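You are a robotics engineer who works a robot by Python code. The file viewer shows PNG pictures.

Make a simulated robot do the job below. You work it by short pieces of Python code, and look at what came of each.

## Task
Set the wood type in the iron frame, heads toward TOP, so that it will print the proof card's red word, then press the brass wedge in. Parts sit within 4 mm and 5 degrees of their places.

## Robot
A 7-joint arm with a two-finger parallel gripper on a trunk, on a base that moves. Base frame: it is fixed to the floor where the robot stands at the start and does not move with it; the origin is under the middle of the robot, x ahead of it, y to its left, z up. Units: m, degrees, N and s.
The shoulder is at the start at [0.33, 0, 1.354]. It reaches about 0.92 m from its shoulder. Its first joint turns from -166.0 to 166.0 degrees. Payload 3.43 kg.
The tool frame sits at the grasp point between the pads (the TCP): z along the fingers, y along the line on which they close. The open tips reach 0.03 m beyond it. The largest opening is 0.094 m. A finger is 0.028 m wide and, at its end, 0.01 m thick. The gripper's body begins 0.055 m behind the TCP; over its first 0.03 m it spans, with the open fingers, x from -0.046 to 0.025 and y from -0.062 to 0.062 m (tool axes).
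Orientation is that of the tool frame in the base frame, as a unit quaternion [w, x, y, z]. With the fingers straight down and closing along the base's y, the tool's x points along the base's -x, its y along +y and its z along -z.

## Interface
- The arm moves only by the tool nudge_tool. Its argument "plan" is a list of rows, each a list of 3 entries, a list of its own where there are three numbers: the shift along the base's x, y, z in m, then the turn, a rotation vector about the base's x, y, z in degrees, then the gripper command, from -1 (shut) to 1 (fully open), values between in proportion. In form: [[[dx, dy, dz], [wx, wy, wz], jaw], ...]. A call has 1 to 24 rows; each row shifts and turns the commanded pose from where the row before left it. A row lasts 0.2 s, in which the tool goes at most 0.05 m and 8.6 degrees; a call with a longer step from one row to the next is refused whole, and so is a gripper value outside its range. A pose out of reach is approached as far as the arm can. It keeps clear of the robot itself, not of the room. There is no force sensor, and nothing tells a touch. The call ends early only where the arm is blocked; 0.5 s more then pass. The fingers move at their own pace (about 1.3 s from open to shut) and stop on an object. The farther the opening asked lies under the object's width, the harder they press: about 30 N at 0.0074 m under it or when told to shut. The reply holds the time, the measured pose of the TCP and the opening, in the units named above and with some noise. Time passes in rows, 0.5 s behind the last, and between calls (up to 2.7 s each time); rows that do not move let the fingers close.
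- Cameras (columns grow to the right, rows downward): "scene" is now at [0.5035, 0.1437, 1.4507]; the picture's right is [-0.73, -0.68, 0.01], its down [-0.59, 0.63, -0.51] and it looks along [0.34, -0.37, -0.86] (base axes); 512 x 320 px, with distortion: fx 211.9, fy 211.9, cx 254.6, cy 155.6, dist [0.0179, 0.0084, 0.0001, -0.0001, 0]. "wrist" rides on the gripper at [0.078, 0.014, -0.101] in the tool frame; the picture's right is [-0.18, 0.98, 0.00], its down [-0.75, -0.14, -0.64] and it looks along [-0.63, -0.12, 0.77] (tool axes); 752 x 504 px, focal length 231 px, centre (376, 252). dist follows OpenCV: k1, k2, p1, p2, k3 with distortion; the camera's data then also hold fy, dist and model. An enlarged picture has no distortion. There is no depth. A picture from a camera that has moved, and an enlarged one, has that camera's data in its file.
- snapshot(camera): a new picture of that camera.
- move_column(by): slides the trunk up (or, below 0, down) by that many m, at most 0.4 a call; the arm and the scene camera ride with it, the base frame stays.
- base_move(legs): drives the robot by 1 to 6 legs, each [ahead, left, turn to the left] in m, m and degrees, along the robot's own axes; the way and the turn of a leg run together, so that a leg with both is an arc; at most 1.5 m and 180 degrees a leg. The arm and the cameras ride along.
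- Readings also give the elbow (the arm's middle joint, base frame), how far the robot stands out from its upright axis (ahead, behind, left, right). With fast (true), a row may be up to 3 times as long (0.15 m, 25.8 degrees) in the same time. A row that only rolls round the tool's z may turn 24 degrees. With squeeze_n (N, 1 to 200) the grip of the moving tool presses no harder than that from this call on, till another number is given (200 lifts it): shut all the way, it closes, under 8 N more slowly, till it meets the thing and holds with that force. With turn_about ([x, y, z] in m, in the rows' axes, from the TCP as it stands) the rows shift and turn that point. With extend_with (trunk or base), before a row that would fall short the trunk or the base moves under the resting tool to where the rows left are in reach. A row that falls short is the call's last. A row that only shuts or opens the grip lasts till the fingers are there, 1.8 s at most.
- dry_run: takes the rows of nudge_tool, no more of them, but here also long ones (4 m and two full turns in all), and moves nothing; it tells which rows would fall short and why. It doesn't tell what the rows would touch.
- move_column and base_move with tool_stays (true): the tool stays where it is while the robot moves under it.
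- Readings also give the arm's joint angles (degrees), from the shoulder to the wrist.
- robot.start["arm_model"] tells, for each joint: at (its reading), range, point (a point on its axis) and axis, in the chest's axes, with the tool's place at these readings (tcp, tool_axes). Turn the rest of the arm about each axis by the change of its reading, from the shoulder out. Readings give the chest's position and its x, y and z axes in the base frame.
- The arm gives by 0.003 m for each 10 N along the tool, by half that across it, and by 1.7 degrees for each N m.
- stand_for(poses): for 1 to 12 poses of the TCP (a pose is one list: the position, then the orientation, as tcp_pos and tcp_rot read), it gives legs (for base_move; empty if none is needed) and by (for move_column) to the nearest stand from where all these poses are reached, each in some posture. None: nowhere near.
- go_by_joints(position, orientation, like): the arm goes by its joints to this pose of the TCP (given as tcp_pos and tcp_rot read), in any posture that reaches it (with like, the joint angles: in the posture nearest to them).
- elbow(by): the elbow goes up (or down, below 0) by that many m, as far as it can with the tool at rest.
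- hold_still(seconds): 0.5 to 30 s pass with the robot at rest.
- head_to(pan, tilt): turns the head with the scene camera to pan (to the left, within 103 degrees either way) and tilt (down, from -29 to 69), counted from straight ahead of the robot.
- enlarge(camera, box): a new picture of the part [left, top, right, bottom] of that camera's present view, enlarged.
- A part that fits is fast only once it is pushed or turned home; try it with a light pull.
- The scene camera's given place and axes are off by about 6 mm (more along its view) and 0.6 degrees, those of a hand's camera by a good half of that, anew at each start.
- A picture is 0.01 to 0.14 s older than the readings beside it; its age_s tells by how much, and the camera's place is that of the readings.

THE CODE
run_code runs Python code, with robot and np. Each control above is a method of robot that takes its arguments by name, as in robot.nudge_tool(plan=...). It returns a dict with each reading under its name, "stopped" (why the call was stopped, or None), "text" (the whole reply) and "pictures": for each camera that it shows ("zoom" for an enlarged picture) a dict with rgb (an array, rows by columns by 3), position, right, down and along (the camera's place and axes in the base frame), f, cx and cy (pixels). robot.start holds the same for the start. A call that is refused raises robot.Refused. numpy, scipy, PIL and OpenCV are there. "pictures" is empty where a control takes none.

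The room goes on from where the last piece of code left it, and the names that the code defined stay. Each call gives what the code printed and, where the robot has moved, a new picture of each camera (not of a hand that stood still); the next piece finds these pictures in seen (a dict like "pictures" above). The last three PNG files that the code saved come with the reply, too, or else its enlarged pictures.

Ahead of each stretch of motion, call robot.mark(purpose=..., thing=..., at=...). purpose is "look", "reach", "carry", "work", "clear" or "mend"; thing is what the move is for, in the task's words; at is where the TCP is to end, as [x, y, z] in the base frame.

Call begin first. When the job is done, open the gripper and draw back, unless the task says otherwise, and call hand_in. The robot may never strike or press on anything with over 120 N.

Request:
begin()

```text
The code runs in /workdir/runs/start0.
time: 0.0
tcp_pos: [0.6968, 0.1839, 1.0601]
tcp_rot: [0.0, 0.0, 1.0, 0.0]
finger_gap: 0.0939
joint angles: [-84.7, 72.0, 88.8, 110.8, -73.3, -97.0, -24.8]
elbow: [0.4017, 0.3487, 1.2394]
trunk travel left (down, up): [-0.549, 0.061]
robot x, y, heading: [0.0036, 0.0022, 0.2]
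stands out: [0.769, 0.437, 0.426, 0.29]
chest position: [0.3423, 0.0003, 1.3522]
chest axes: [[1.0, 0.0, -0.0092], [0.0, 1.0, -0.0001], [0.0092, 0.0001, 1.0]]
head pan, tilt: [-46.9, 59.2]
at 0 s; pictures: scene, wrist
```

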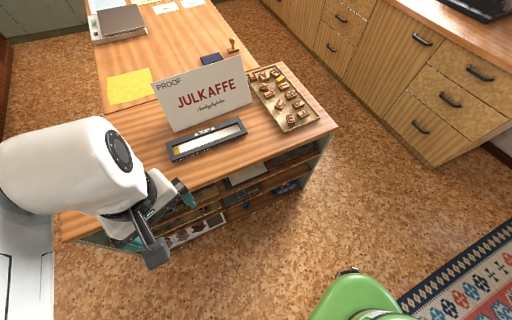

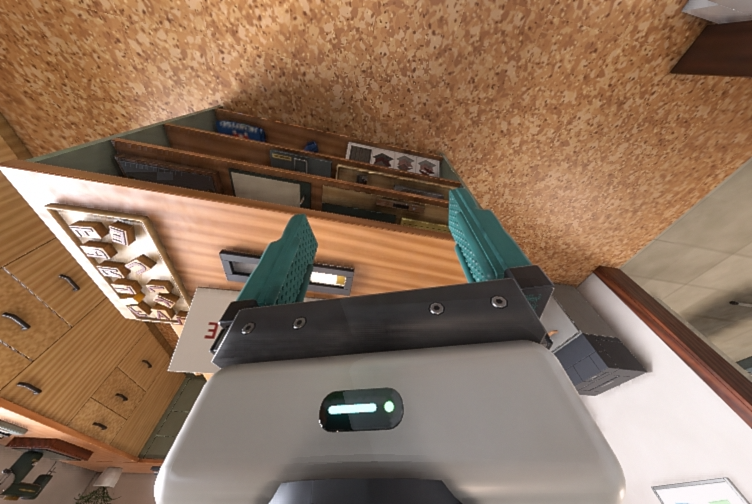

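```python
print(robot.start.keys())
for k,v in robot.start.items():
    if k not in('pictures','text'): print(k,v)
for k,p in robot.start['pictures'].items():
    print(k,{a:b for a,b in p.items() if a!='rgb'})
from PIL import Image
r=robot.enlarge(camera='scene',box=[145,45,345,170])
z0=r['pictures']['zoom'];print({a:b for a,b in z0.items() if a!='rgb'},z0['rgb'].shape)
r=robot.enlarge(camera='scene',box=[240,55,335,140]); z1=r['pictures']['zoom']
r=robot.enlarge(camera='scene',box=[160,110,256,170]); z2=r['pictures']['zoom']
```

```text
dict_keys(['stopped', 'text', 'time', 'tcp_pos', 'tcp_rot', 'finger_gap', 'joint angles', 'elbow', 'trunk travel left (down, up)', 'robot x, y, heading', 'stands out', 'chest position', 'chest axes', 'head pan, tilt', 'pictures', 'arm_model'])
stopped None
time 0.0
tcp_pos [0.6968, 0.1839, 1.0601]
tcp_rot [0.0, 0.0, 1.0, 0.0]
finger_gap 0.0939
joint angles [-84.7, 72.0, 88.8, 110.8, -73.3, -97.0, -24.8]
elbow [0.4017, 0.3487, 1.2394]
trunk travel left (down, up) [-0.549, 0.061]
robot x, y, heading [0.0036, 0.0022, 0.2]
stands out [0.769, 0.437, 0.426, 0.29]
chest position [0.3423, 0.0003, 1.3522]
chest axes [[1.0, 0.0, -0.0092], [0.0, 1.0, -0.0001], [0.0092, 0.0001, 1.0]]
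head pan, tilt [-46.9, 59.2]
arm_model {'at': [-84.73, 71.99, 88.8, 110.8, -73.27, -97.0, -24.8], 'range': [[-164.0, 164.0], [-66.0, 124.0], [-147.0, 147.0], [2.0, 147.0], [-164.0, 164.0], [-115.0, 115.0], [-172.0, 172.0]], 'point': [[-0.0134, -0.0002, 0.1022], [-0.0124, -0.0002, 0.0022], [-0.0024, 0.1052, -0.0321], [0.0584, 0.348, -0.1111], [0.1695, 0.3362, -0.1071], [0.3435, 0.1845, -0.077], [0.3447, 0.1845, -0.147]], 'axis': [[0.0092, 0.0001, -1.0], [0.9957, -0.0919, 0.0091], [0.0902, 0.947, -0.3082], [0.0012, -0.3095, -0.9509], [0.899, -0.4162, 0.1366], [-0.4192, -0.9079, -0.0078], [0.0168, 0.0008, -0.9999]], 'slides': [False, False, False, False, False, False, False], 'tcp': [0.3469, 0.1846, -0.282], 'tool_axes': [[-0.9999, -0.0002, -0.0168], [-0.0002, 1.0, 0.0008], [0.0168, 0.0008, -0.9999]]}
scene {'position': array([0.5035, 0.1437, 1.4507]), 'right': array([-0.7303, -0.6831,  0.0068]), 'down': array([-0.5915,  0.6273, -0.5066]), 'along': array([ 0.3418, -0.374 , -0.8622]), 'f': 211.9, 'cx': 254.6, 'cy': 155.6, 'fy': 211.9, 'dist': array([ 0.0179,  0.0084,  0.0001, -0.0001,  0.    ]), 'model': 'radial', 'age_s': 0.023}
wrist {'position': array([0.6187, 0.1992, 1.1617]), 'right': array([ 1.844e-01,  9.828e-01, -6.000e-04]), 'down': array([ 0.755 , -0.1413,  0.6403]), 'along': array([ 0.6292, -0.1185, -0.7681]), 'f': 231.1, 'cx': 376.0, 'cy': 252.0, 'age_s': 0.032}
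{'position': array([0.5035, 0.1437, 1.4507]), 'right': array([-0.7303, -0.6831,  0.0068]), 'down': array([-0.5915,  0.6273, -0.5066]), 'along': array([ 0.3418, -0.374 , -0.8622]), 'f': 545.0, 'cx': 280.3, 'cy': 282.9, 'age_s': 0.023} (320, 512, 3)
at 0 s; pictures: 002_zoom.png, 003_zoom.png, 004_zoom.png
```

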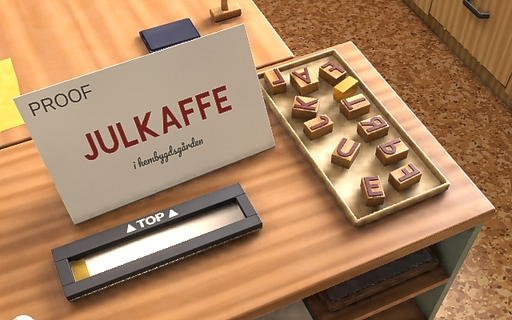

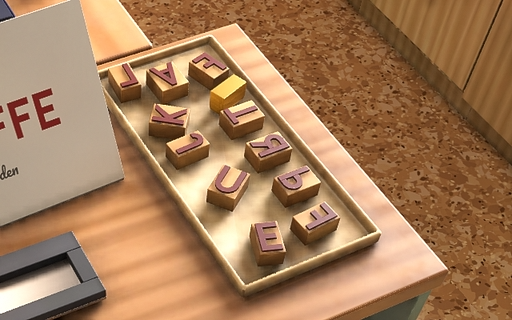

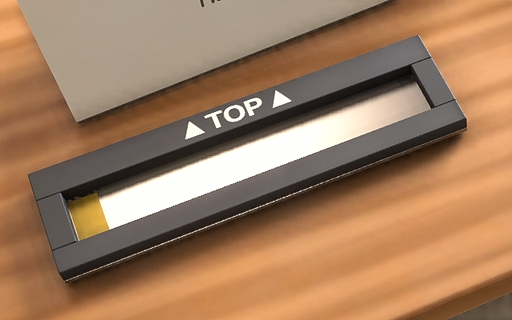

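```python
import cv2
def zoom(cam,box,name=None,scale=2):
    r=robot.enlarge(camera=cam,box=box); z=r['pictures']['zoom']
    if name:
        im=cv2.resize(z['rgb'],None,fx=scale,fy=scale,interpolation=cv2.INTER_CUBIC)
        Image.fromarray(im).save(name)
    return z
za=zoom('scene',[240,60,310,104],'a.png')
zb=zoom('scene',[255,92,325,136],'b.png')
zc=zoom('scene',[160,130,210,166],'c.png')
for z in (za,zb,zc): print({a:b for a,b in z.items() if a!='rgb'},z['rgb'].shape)
```

```text
{'position': array([0.5035, 0.1437, 1.4507]), 'right': array([-0.7303, -0.6831,  0.0068]), 'down': array([-0.5915,  0.6273, -0.5066]), 'along': array([ 0.3418, -0.374 , -0.8622]), 'f': 1551.1, 'cx': 106.9, 'cy': 696.7, 'age_s': 0.023} (320, 512, 3)
{'position': array([0.5035, 0.1437, 1.4507]), 'right': array([-0.7303, -0.6831,  0.0068]), 'down': array([-0.5915,  0.6273, -0.5066]), 'along': array([ 0.3418, -0.374 , -0.8622]), 'f': 1542.5, 'cx': -1.4, 'cy': 462.1, 'age_s': 0.023} (320, 512, 3)
{'position': array([0.5035, 0.1437, 1.4507]), 'right': array([-0.7303, -0.6831,  0.0068]), 'down': array([-0.5915,  0.6273, -0.5066]), 'along': array([ 0.3418, -0.374 , -0.8622]), 'f': 1886.0, 'cx': 873.3, 'cy': 227.5, 'age_s': 0.023} (320, 512, 3)
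at 0 s; pictures: a.png, b.png, c.png
```

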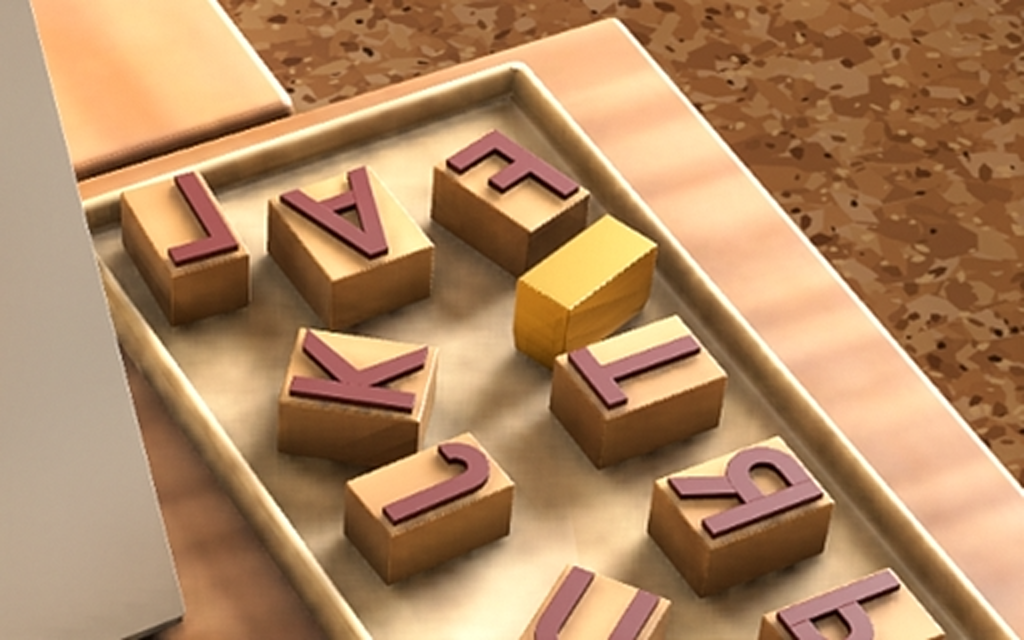

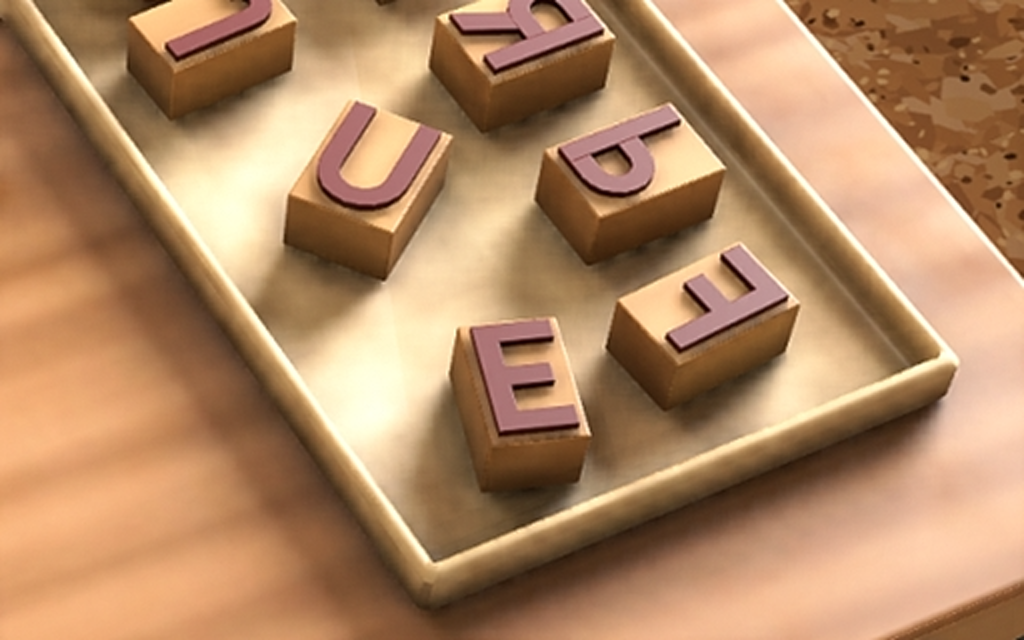

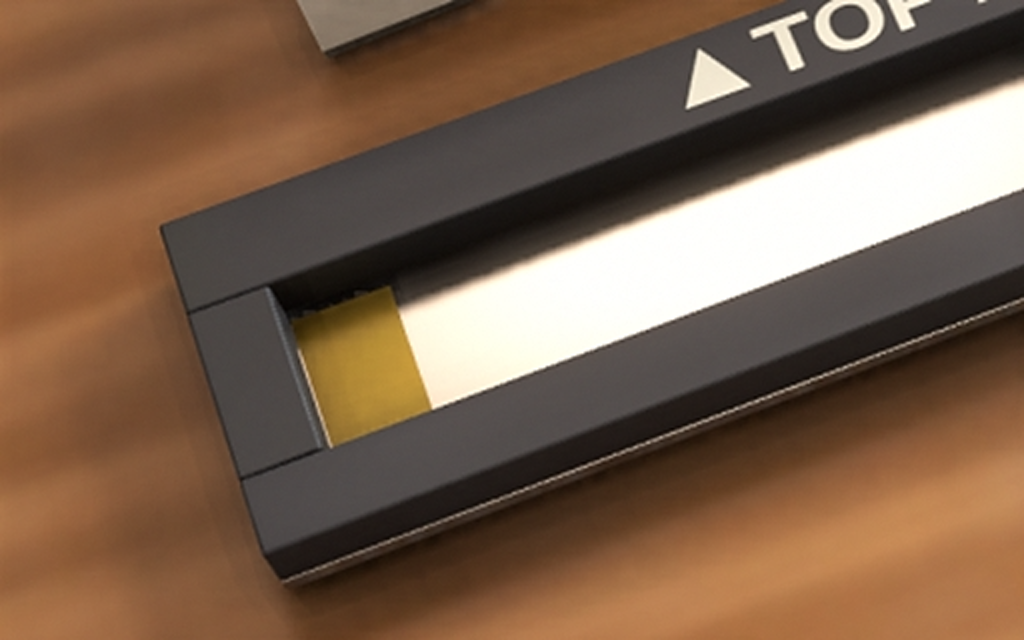

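```python
wa=zoom('wrist',[30,190,210,330],'a.png',1.5)
wb=zoom('wrist',[205,230,365,320],'b.png',1.5)
zd=zoom('scene',[205,110,255,146],'c.png')
for z in (wa,wb,zd): print({a:b for a,b in z.items() if a!='rgb'},z['rgb'].shape)
```

```text
{'position': array([0.6187, 0.1992, 1.1617]), 'right': array([ 1.844e-01,  9.828e-01, -6.000e-04]), 'down': array([ 0.755 , -0.1413,  0.6403]), 'along': array([ 0.6292, -0.1185, -0.7681]), 'f': 831.9, 'cx': 1297.6, 'cy': 223.2, 'age_s': 0.032} (504, 752, 3)
{'position': array([0.6187, 0.1992, 1.1617]), 'right': array([ 1.844e-01,  9.828e-01, -6.000e-04]), 'down': array([ 0.755 , -0.1413,  0.6403]), 'along': array([ 0.6292, -0.1185, -0.7681]), 'f': 1086.1, 'cx': 803.7, 'cy': 143.9, 'age_s': 0.032} (504, 752, 3)
{'position': array([0.5035, 0.1437, 1.4507]), 'right': array([-0.7303, -0.6831,  0.0068]), 'down': array([-0.5915,  0.6273, -0.5066]), 'along': array([ 0.3418, -0.374 , -0.8622]), 'f': 1881.8, 'cx': 474.0, 'cy': 404.8, 'age_s': 0.023} (320, 512, 3)
at 0 s; pictures: a.png, b.png, c.png
```

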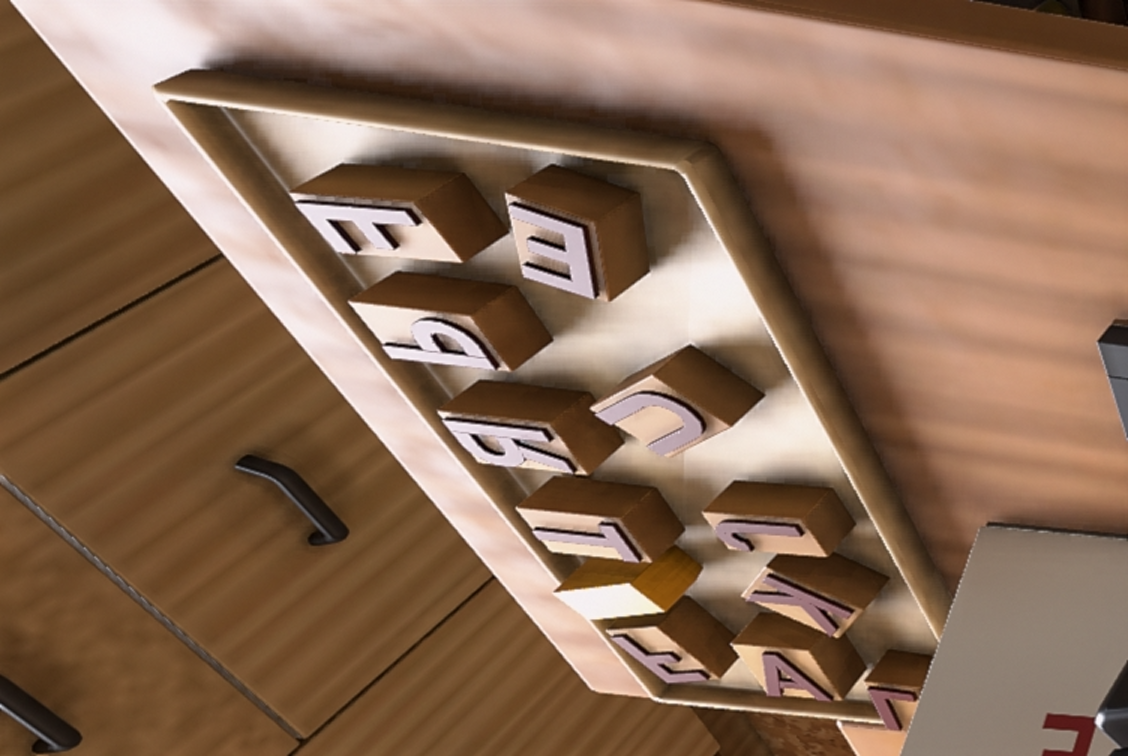

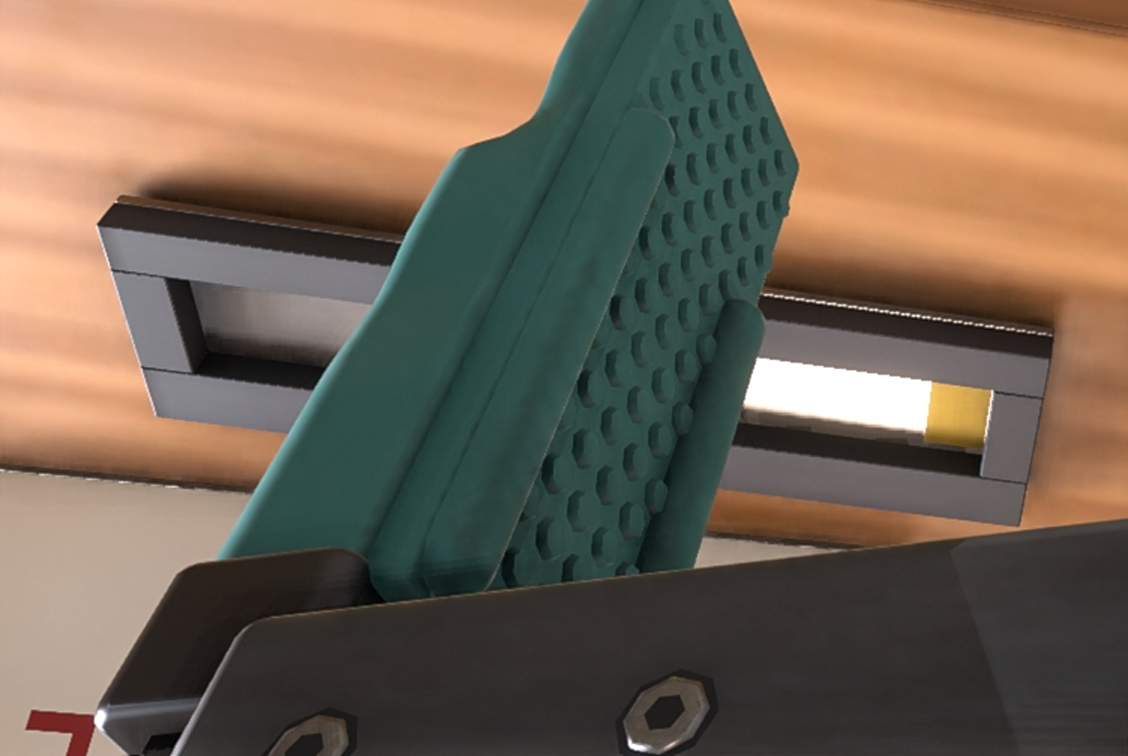

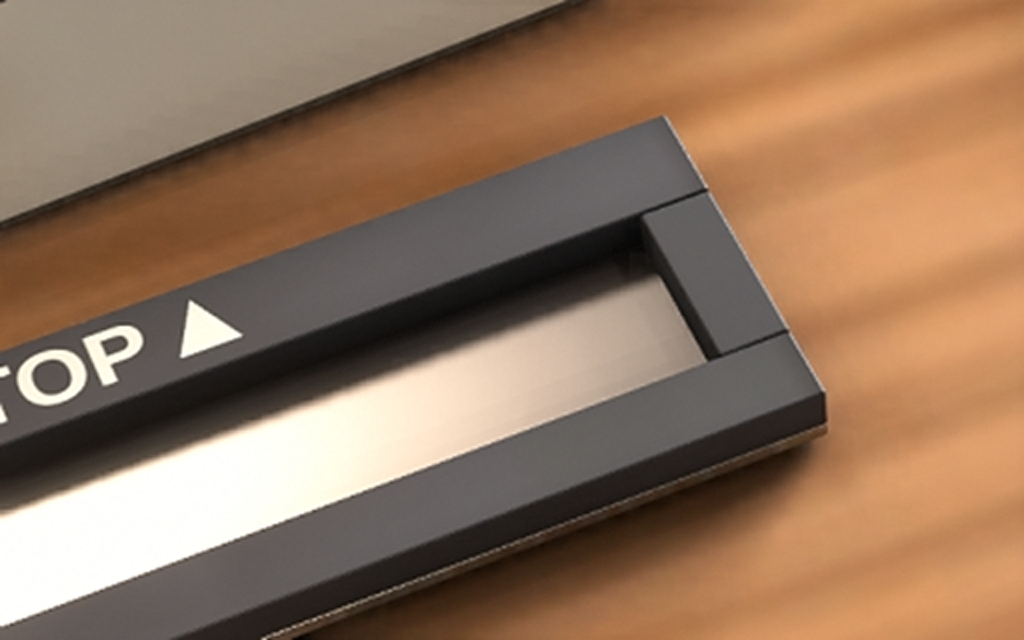

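```python
def ray(p,u,v,s=1):
    u=(u+0.5)/s-0.5; v=(v+0.5)/s-0.5
    x=(u-p['cx'])/p['f']; y=(v-p['cy'])/p.get('fy',p['f'])
    if 'dist' in p:
        q=cv2.undistortPoints(np.array([[[x,y]]],float),np.eye(3),np.array(p['dist']))[0,0]; x,y=q
    d=p['along']+x*p['right']+y*p['down']
    return np.array(p['position']),d/np.linalg.norm(d)
def tri(*rays):
    A=np.zeros((3,3));b=np.zeros(3)
    for o,d in rays:
        M=np.eye(3)-np.outer(d,d);A+=M;b+=M@o
    X=np.linalg.solve(A,b)
    return X,[round(float(np.linalg.norm(np.cross(X-o,d)))*1000,1) for o,d in rays]
def onz(p,u,v,z,s=1):
    o,d=ray(p,u,v,s); return o+d*(z-o[2])/d[2]
def proj(p,X):
    X=np.atleast_2d(X)-p['position']
    z=X@p['along']; x=X@p['right']/z; y=X@p['down']/z
    if 'dist' in p:
        k=p['dist'];r2=x*x+y*y;f=1+k[0]*r2+k[1]*r2*r2+k[4]*r2**3
        x,y=x*f+2*k[2]*x*y+k[3]*(r2+2*x*x),y*f+k[2]*(r2+2*y*y)+2*k[3]*x*y
    return np.c_[p['cx']+p['f']*x,p['cy']+p.get('fy',p['f'])*y]
np.set_printoptions(precision=4,suppress=True)
for n,a,b in [('NL',(zc,266,555,2),(wb,1053,335,1.5)),('FL',(zc,160,227,2),(wb,1021,526,1.5)),('NR',(zd,824,393,2),(wb,97,225,1.5)),('FR',(zd,665,116,2),(wb,157,416,1.5)),
  ('NRbottom',(zd,826,433,2),(wb,119,196,1.5)),
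  ('inFR',(zd,641,215,2),(wb,189,372,1.5)),('inNR',(zd,722,355,2),(wb,165,277,1.5)),
  ('trayNR',(zb,955,358,2),(wa,155,87,1.5)),('trayNL',(zb,428,572,2),(wa,685,168,1.5)),
  ('F1 topNL',(zb,672,367,2),(wa,429,208,1.5)),('F1 botNL',(zb,665,409,2),(wa,464,173,1.5)),('F1 topNR',(zb,800,305,2),(wa,291,191,1.5)),
  ('E topNR',(zb,592,436,2),(wa,504,193,1.5)),('E botNR',(zb,579,482,2),(wa,553,165,1.5)),
  ('J topNL',(za,393,535,2),(wa,800,521,1.5)),('J topNR',(za,515,481,2),(wa,703,512,1.5)),
  ]:
    print(n,tri(ray(*a),ray(*b)))
```

```text
NL (array([0.9867, 0.0752, 0.7613]), [2.3, 2.3])
FL (array([1.053 , 0.0471, 0.7853]), [3.9, 3.9])
NR (array([ 0.8821, -0.2191,  0.7553]), [5.8, 5.8])
FR (array([ 0.9647, -0.2497,  0.7588]), [5.6, 5.6])
NRbottom (array([ 0.8811, -0.2183,  0.7416]), [5.9, 5.9])
inFR (array([ 0.9456, -0.2236,  0.7606]), [5.1, 5.1])
inNR (array([ 0.9062, -0.21  ,  0.7562]), [5.8, 5.8])
trayNR (array([ 0.7159, -0.5095,  0.7379]), [4.2, 4.2])
trayNL (array([ 0.7797, -0.3329,  0.7447]), [5.5, 5.5])
F1 topNL (array([ 0.7728, -0.4357,  0.7528]), [6.5, 6.5])
F1 botNL (array([ 0.7704, -0.4372,  0.7331]), [5.2, 5.2])
F1 topNR (array([ 0.7578, -0.481 ,  0.753 ]), [5.1, 5.1])
E topNR (array([ 0.7719, -0.396 ,  0.7561]), [5.7, 5.7])
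E botNR (array([ 0.7725, -0.3963,  0.7345]), [5.9, 5.9])
J topNL (array([ 0.9499, -0.4143,  0.7651]), [5.3, 5.3])
J topNR (array([ 0.9406, -0.4625,  0.76  ]), [5.0, 5.0])
at 0 s; pictures: none, as the robot has not moved
```

```python
def ortho(pics,z,x0,x1,y0,y1,res,R=None,org=None):
    # image: up = +x, left = +y (in frame R/org if given)
    xs=np.arange(x1,x0,-res); ys=np.arange(y1,y0,-res)
    X,Y=np.meshgrid(xs,ys,indexing='ij')
    P=np.c_[X.ravel(),Y.ravel(),np.full(X.size,z)]
    if R is not None: P=P@R.T+org
    out=np.zeros(X.shape+(3,),np.uint8)
    for p in pics:
        uv=proj(p,P).astype(np.float32)
        h,w=p['rgb'].shape[:2]
        ok=((uv[:,0]>=0)&(uv[:,0]<w-1)&(uv[:,1]>=0)&(uv[:,1]<h-1)&((P-p['position'])@p['along']>0)).reshape(X.shape)
        im=cv2.remap(p['rgb'],uv[:,0].reshape(X.shape),uv[:,1].reshape(X.shape),cv2.INTER_CUBIC)
        out[ok]=im[ok]
    return out
s0=robot.start['pictures']['scene']; w0=robot.start['pictures']['wrist']
im=ortho([s0,z0,z1,z2,za,zb],0.76,0.5,1.4,-0.8,0.5,0.001)
for x in np.arange(0.5,1.41,0.1):
    v=int((1.4-x)*1000); cv2.line(im,(0,v),(15,v),(255,255,255),1); cv2.putText(im,'%.1f'%x,(18,v+4),0,0.45,(255,255,255),1)
for y in np.arange(-0.8,0.51,0.1):
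    u=int((0.5-y)*1000); cv2.line(im,(u,0),(u,15),(255,255,255),1); cv2.putText(im,'%.1f'%y,(u-12,30),0,0.45,(255,255,255),1)
Image.fromarray(im).save('a.png')
print('green',onz(s0,352,270,0.25),onz(s0,352,270,0.1),onz(s0,352,270,0.4))
print('card foot',onz(z0,76,223,0.74),onz(z0,275,148,0.74))
print('table edge',onz(s0,338,126,0.74),onz(s0,62,240,0.74))
zz=zoom('scene',[280,240,430,320])
```

```text
green [ 0.178  -0.2279  0.25  ] [ 0.1374 -0.2744  0.1   ] [ 0.2187 -0.1815  0.4   ]
card foot [ 1.1013 -0.0205  0.74  ] [ 0.9812 -0.3604  0.74  ]
table edge [ 0.6275 -0.5133  0.74  ] [1.0104 0.4612 0.74  ]
at 0 s; pictures: a.png
```

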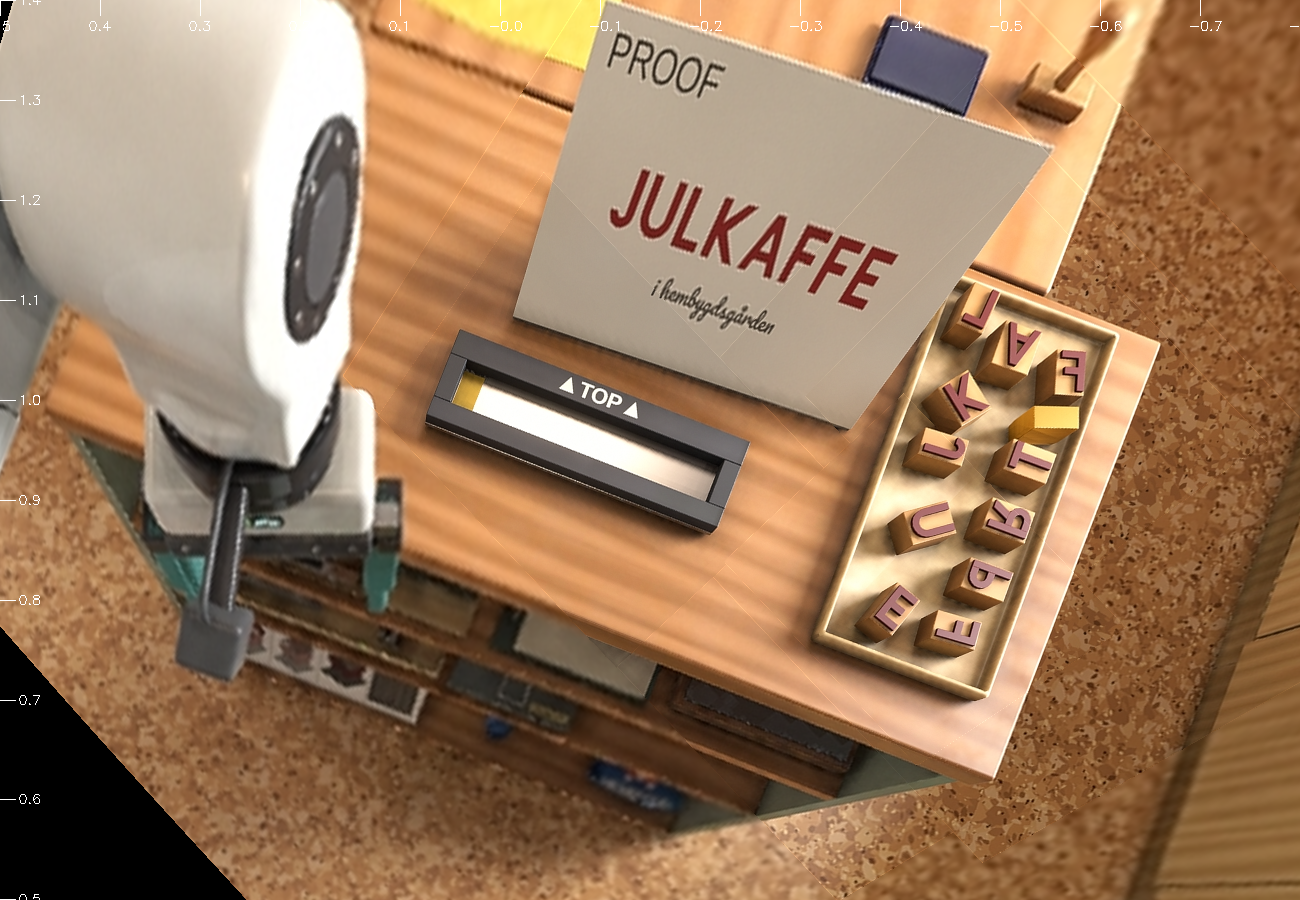

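```python
from scipy.spatial.transform import Rotation as Rot
def Rtool(psi):
    # fingers down; psi = heading (deg) of tool x in base frame
    c,s=np.cos(np.radians(psi)),np.sin(np.radians(psi))
    x=np.array([c,s,0]);z=np.array([0,0,-1.]);y=np.cross(z,x)
    return np.c_[x,y,z]
def quat(R):
    q=Rot.from_matrix(R).as_quat(); return [q[3],q[0],q[1],q[2]]
def Rq(q): return Rot.from_quat([q[1],q[2],q[3],q[0]]).as_matrix()
print(Rtool(180))
poses=[[1.02,0.04,0.79]+quat(Rtool(69)),[0.93,-0.2,0.79]+quat(Rtool(69)),[1.08,-0.48,0.79]+quat(Rtool(250)),[1.03,-0.575,0.79]+quat(Rtool(90)),[0.77,-0.46,0.79]+quat(Rtool(180))]
print(robot.stand_for(poses=[[float(a) for a in p] for p in poses])['text'])
Image.fromarray(zz['rgb']).save('b.png')
for uv in [(310,318),(335,278),(352,270),(375,278),(405,312)]:
    print(uv,[onz(s0,*uv,z)[:2] for z in (0.15,0.3,0.45)])
```

```text
[[-1.  0.  0.]
 [ 0.  1.  0.]
 [ 0.  0. -1.]]
legs: [[0.3, -0.225, 0.0]]
by: -0.2
(310, 318) [array([0.1969, 0.0638]), array([0.2322, 0.073 ]), array([0.2676, 0.0822])]
(335, 278) [array([ 0.1971, -0.1641]), array([ 0.2325, -0.1286]), array([ 0.2678, -0.0931])]
(352, 270) [array([ 0.1509, -0.2589]), array([ 0.1916, -0.2125]), array([ 0.2323, -0.166 ])]
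(375, 278) [array([ 0.0455, -0.3094]), array([ 0.0983, -0.2572]), array([ 0.1511, -0.2049])]
(405, 312) [array([-0.1233, -0.2772]), array([-0.051 , -0.2287]), array([ 0.0213, -0.1802])]
at 0 s; pictures: scene, wrist, b.png
```

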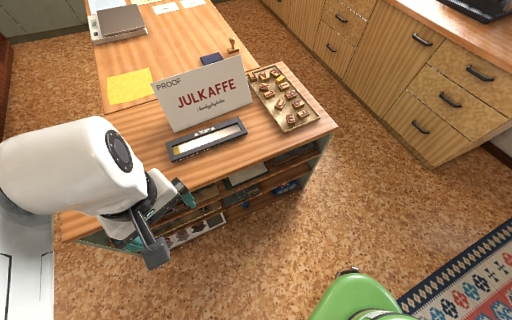

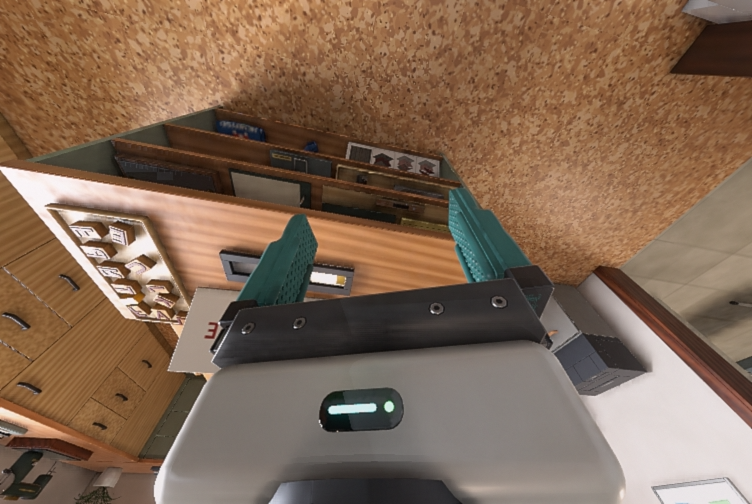

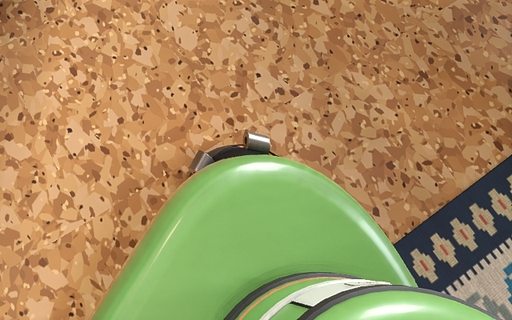

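```python
print('card',tri(ray(z0,244,22),ray(w0,168,371)),tri(ray(z0,275,148),ray(w0,196,288)))
LOG=[]
def st(r):
    print({k:r[k] for k in ('stopped','time','tcp_pos','tcp_rot','finger_gap','joint angles','elbow','robot x, y, heading','chest position') if k in r})
robot.mark(purpose='reach',thing='wood type',at=[0.96,-0.17,1.06])
r=robot.base_move(legs=[[0.257,-0.048,-21]]); st(r)
last=r
```

```text
card (array([ 1.0851, -0.3949,  0.9192]), [3.5, 3.5]) (array([ 0.9759, -0.3473,  0.758 ]), [6.1, 6.1])
{'stopped': None, 'time': 2.9, 'tcp_pos': [0.9572, -0.1734, 1.0609], 'tcp_rot': [-0.001, 0.184, 0.983, 0.0], 'finger_gap': 0.0939, 'joint angles': [-83.3, 71.8, 89.0, 108.7, -73.0, -96.8, -24.3], 'elbow': [0.7467, 0.0798, 1.2388], 'robot x, y, heading': [0.2459, -0.0937, -21.4], 'chest position': [0.5495, -0.2129, 1.3532]}
at 3 s; pictures: scene, wrist
```

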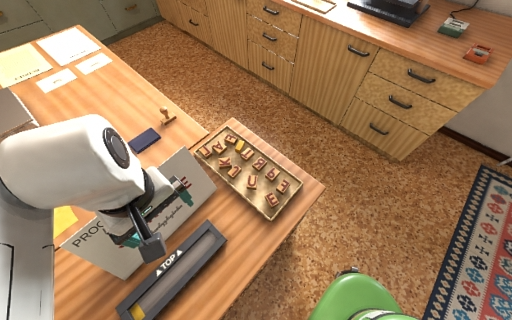

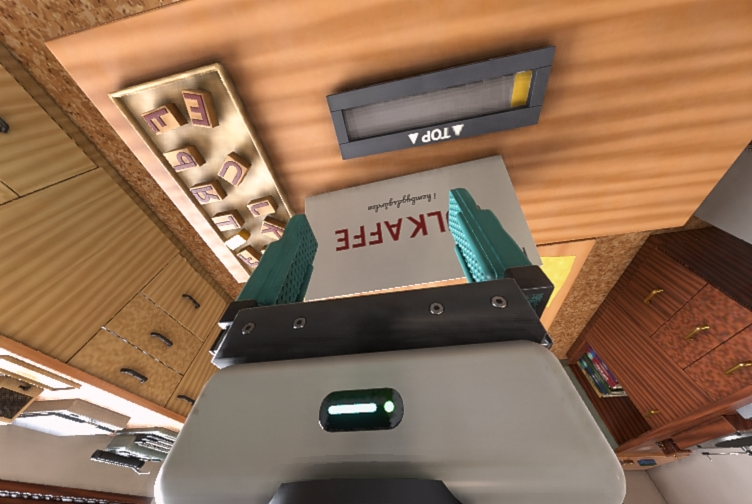

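```python
s1=seen['scene']; w1=seen['wrist']
def meta(z): return {a:b for a,b in z.items() if a!='rgb'}
for i in range(3):
    r=robot.snapshot(camera='wrist'); print(r.get('tcp_pos'),r.get('tcp_rot'),meta(r['pictures']['wrist']))
print(r['text'])
w1L=zoom('wrist',[450,35,575,140],'a.png',1.5)
w1R=zoom('wrist',[315,65,440,170],'b.png',1.5)
w1T=zoom('wrist',[100,55,290,200],'c.png',1.5)
```

```text
None None {'position': array([ 0.89  , -0.1302,  1.1615]), 'right': array([ 0.5279,  0.8492, -0.0008]), 'down': array([ 0.6531, -0.4054,  0.6397]), 'along': array([ 0.5429, -0.3383, -0.7687]), 'f': 231.1, 'cx': 376.0, 'cy': 252.0, 'age_s': 0.03}
None None {'position': array([ 0.89  , -0.1302,  1.1615]), 'right': array([ 0.5279,  0.8492, -0.0008]), 'down': array([ 0.6531, -0.4054,  0.6397]), 'along': array([ 0.5429, -0.3383, -0.7687]), 'f': 231.1, 'cx': 376.0, 'cy': 252.0, 'age_s': 0.03}
None None {'position': array([ 0.89  , -0.1302,  1.1615]), 'right': array([ 0.5279,  0.8492, -0.0008]), 'down': array([ 0.6531, -0.4054,  0.6397]), 'along': array([ 0.5429, -0.3383, -0.7687]), 'f': 231.1, 'cx': 376.0, 'cy': 252.0, 'age_s': 0.03}
taken
at 3 s; pictures: a.png, b.png, c.png
```

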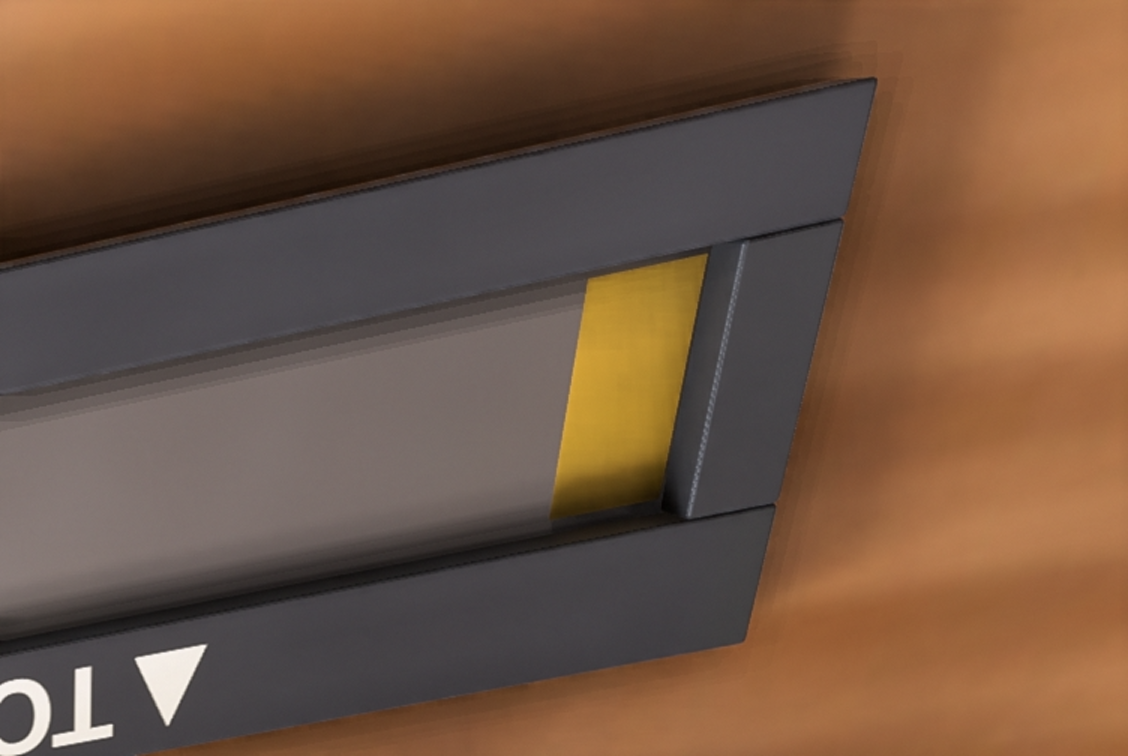

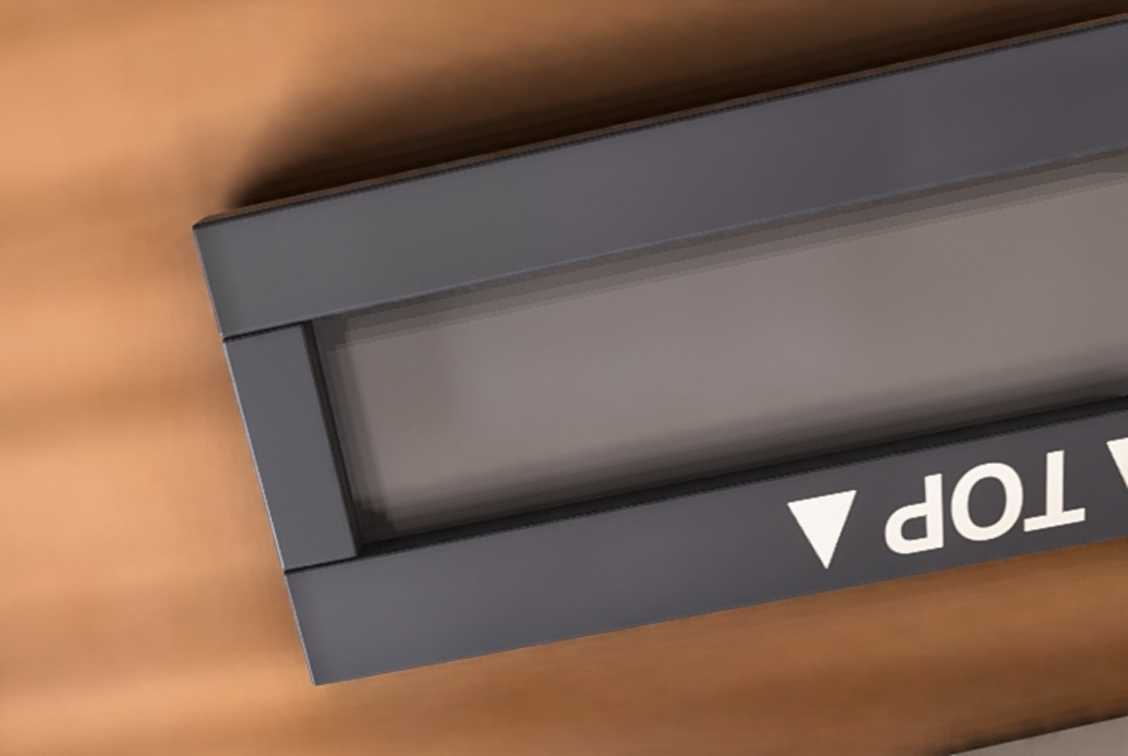

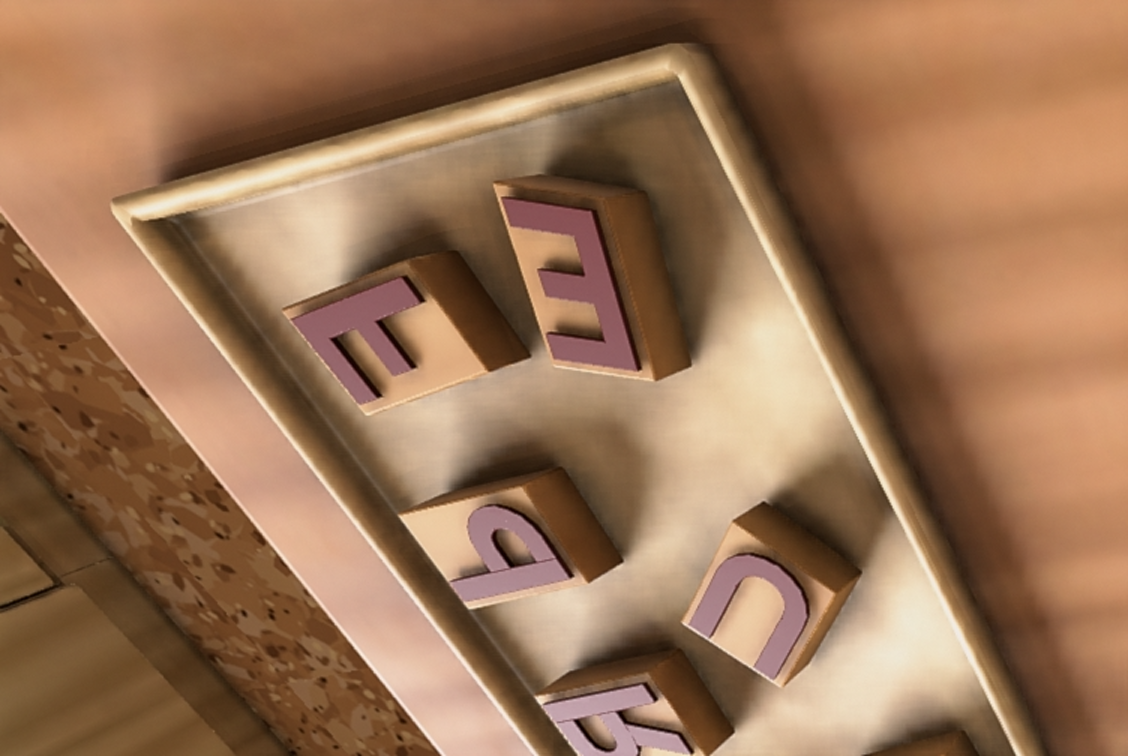

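```python
s1A=zoom('scene',[192,122,272,172],'a.png',2.5)
s1B=zoom('scene',[228,165,312,222],'b.png',2.5)
s1F=zoom('scene',[100,215,250,320],'c.png',2.5)
s1R=zoom('scene',[160,215,240,265])
s1L=zoom('scene',[105,270,185,320])
```

```text
at 3 s; pictures: a.png, b.png, c.png
```

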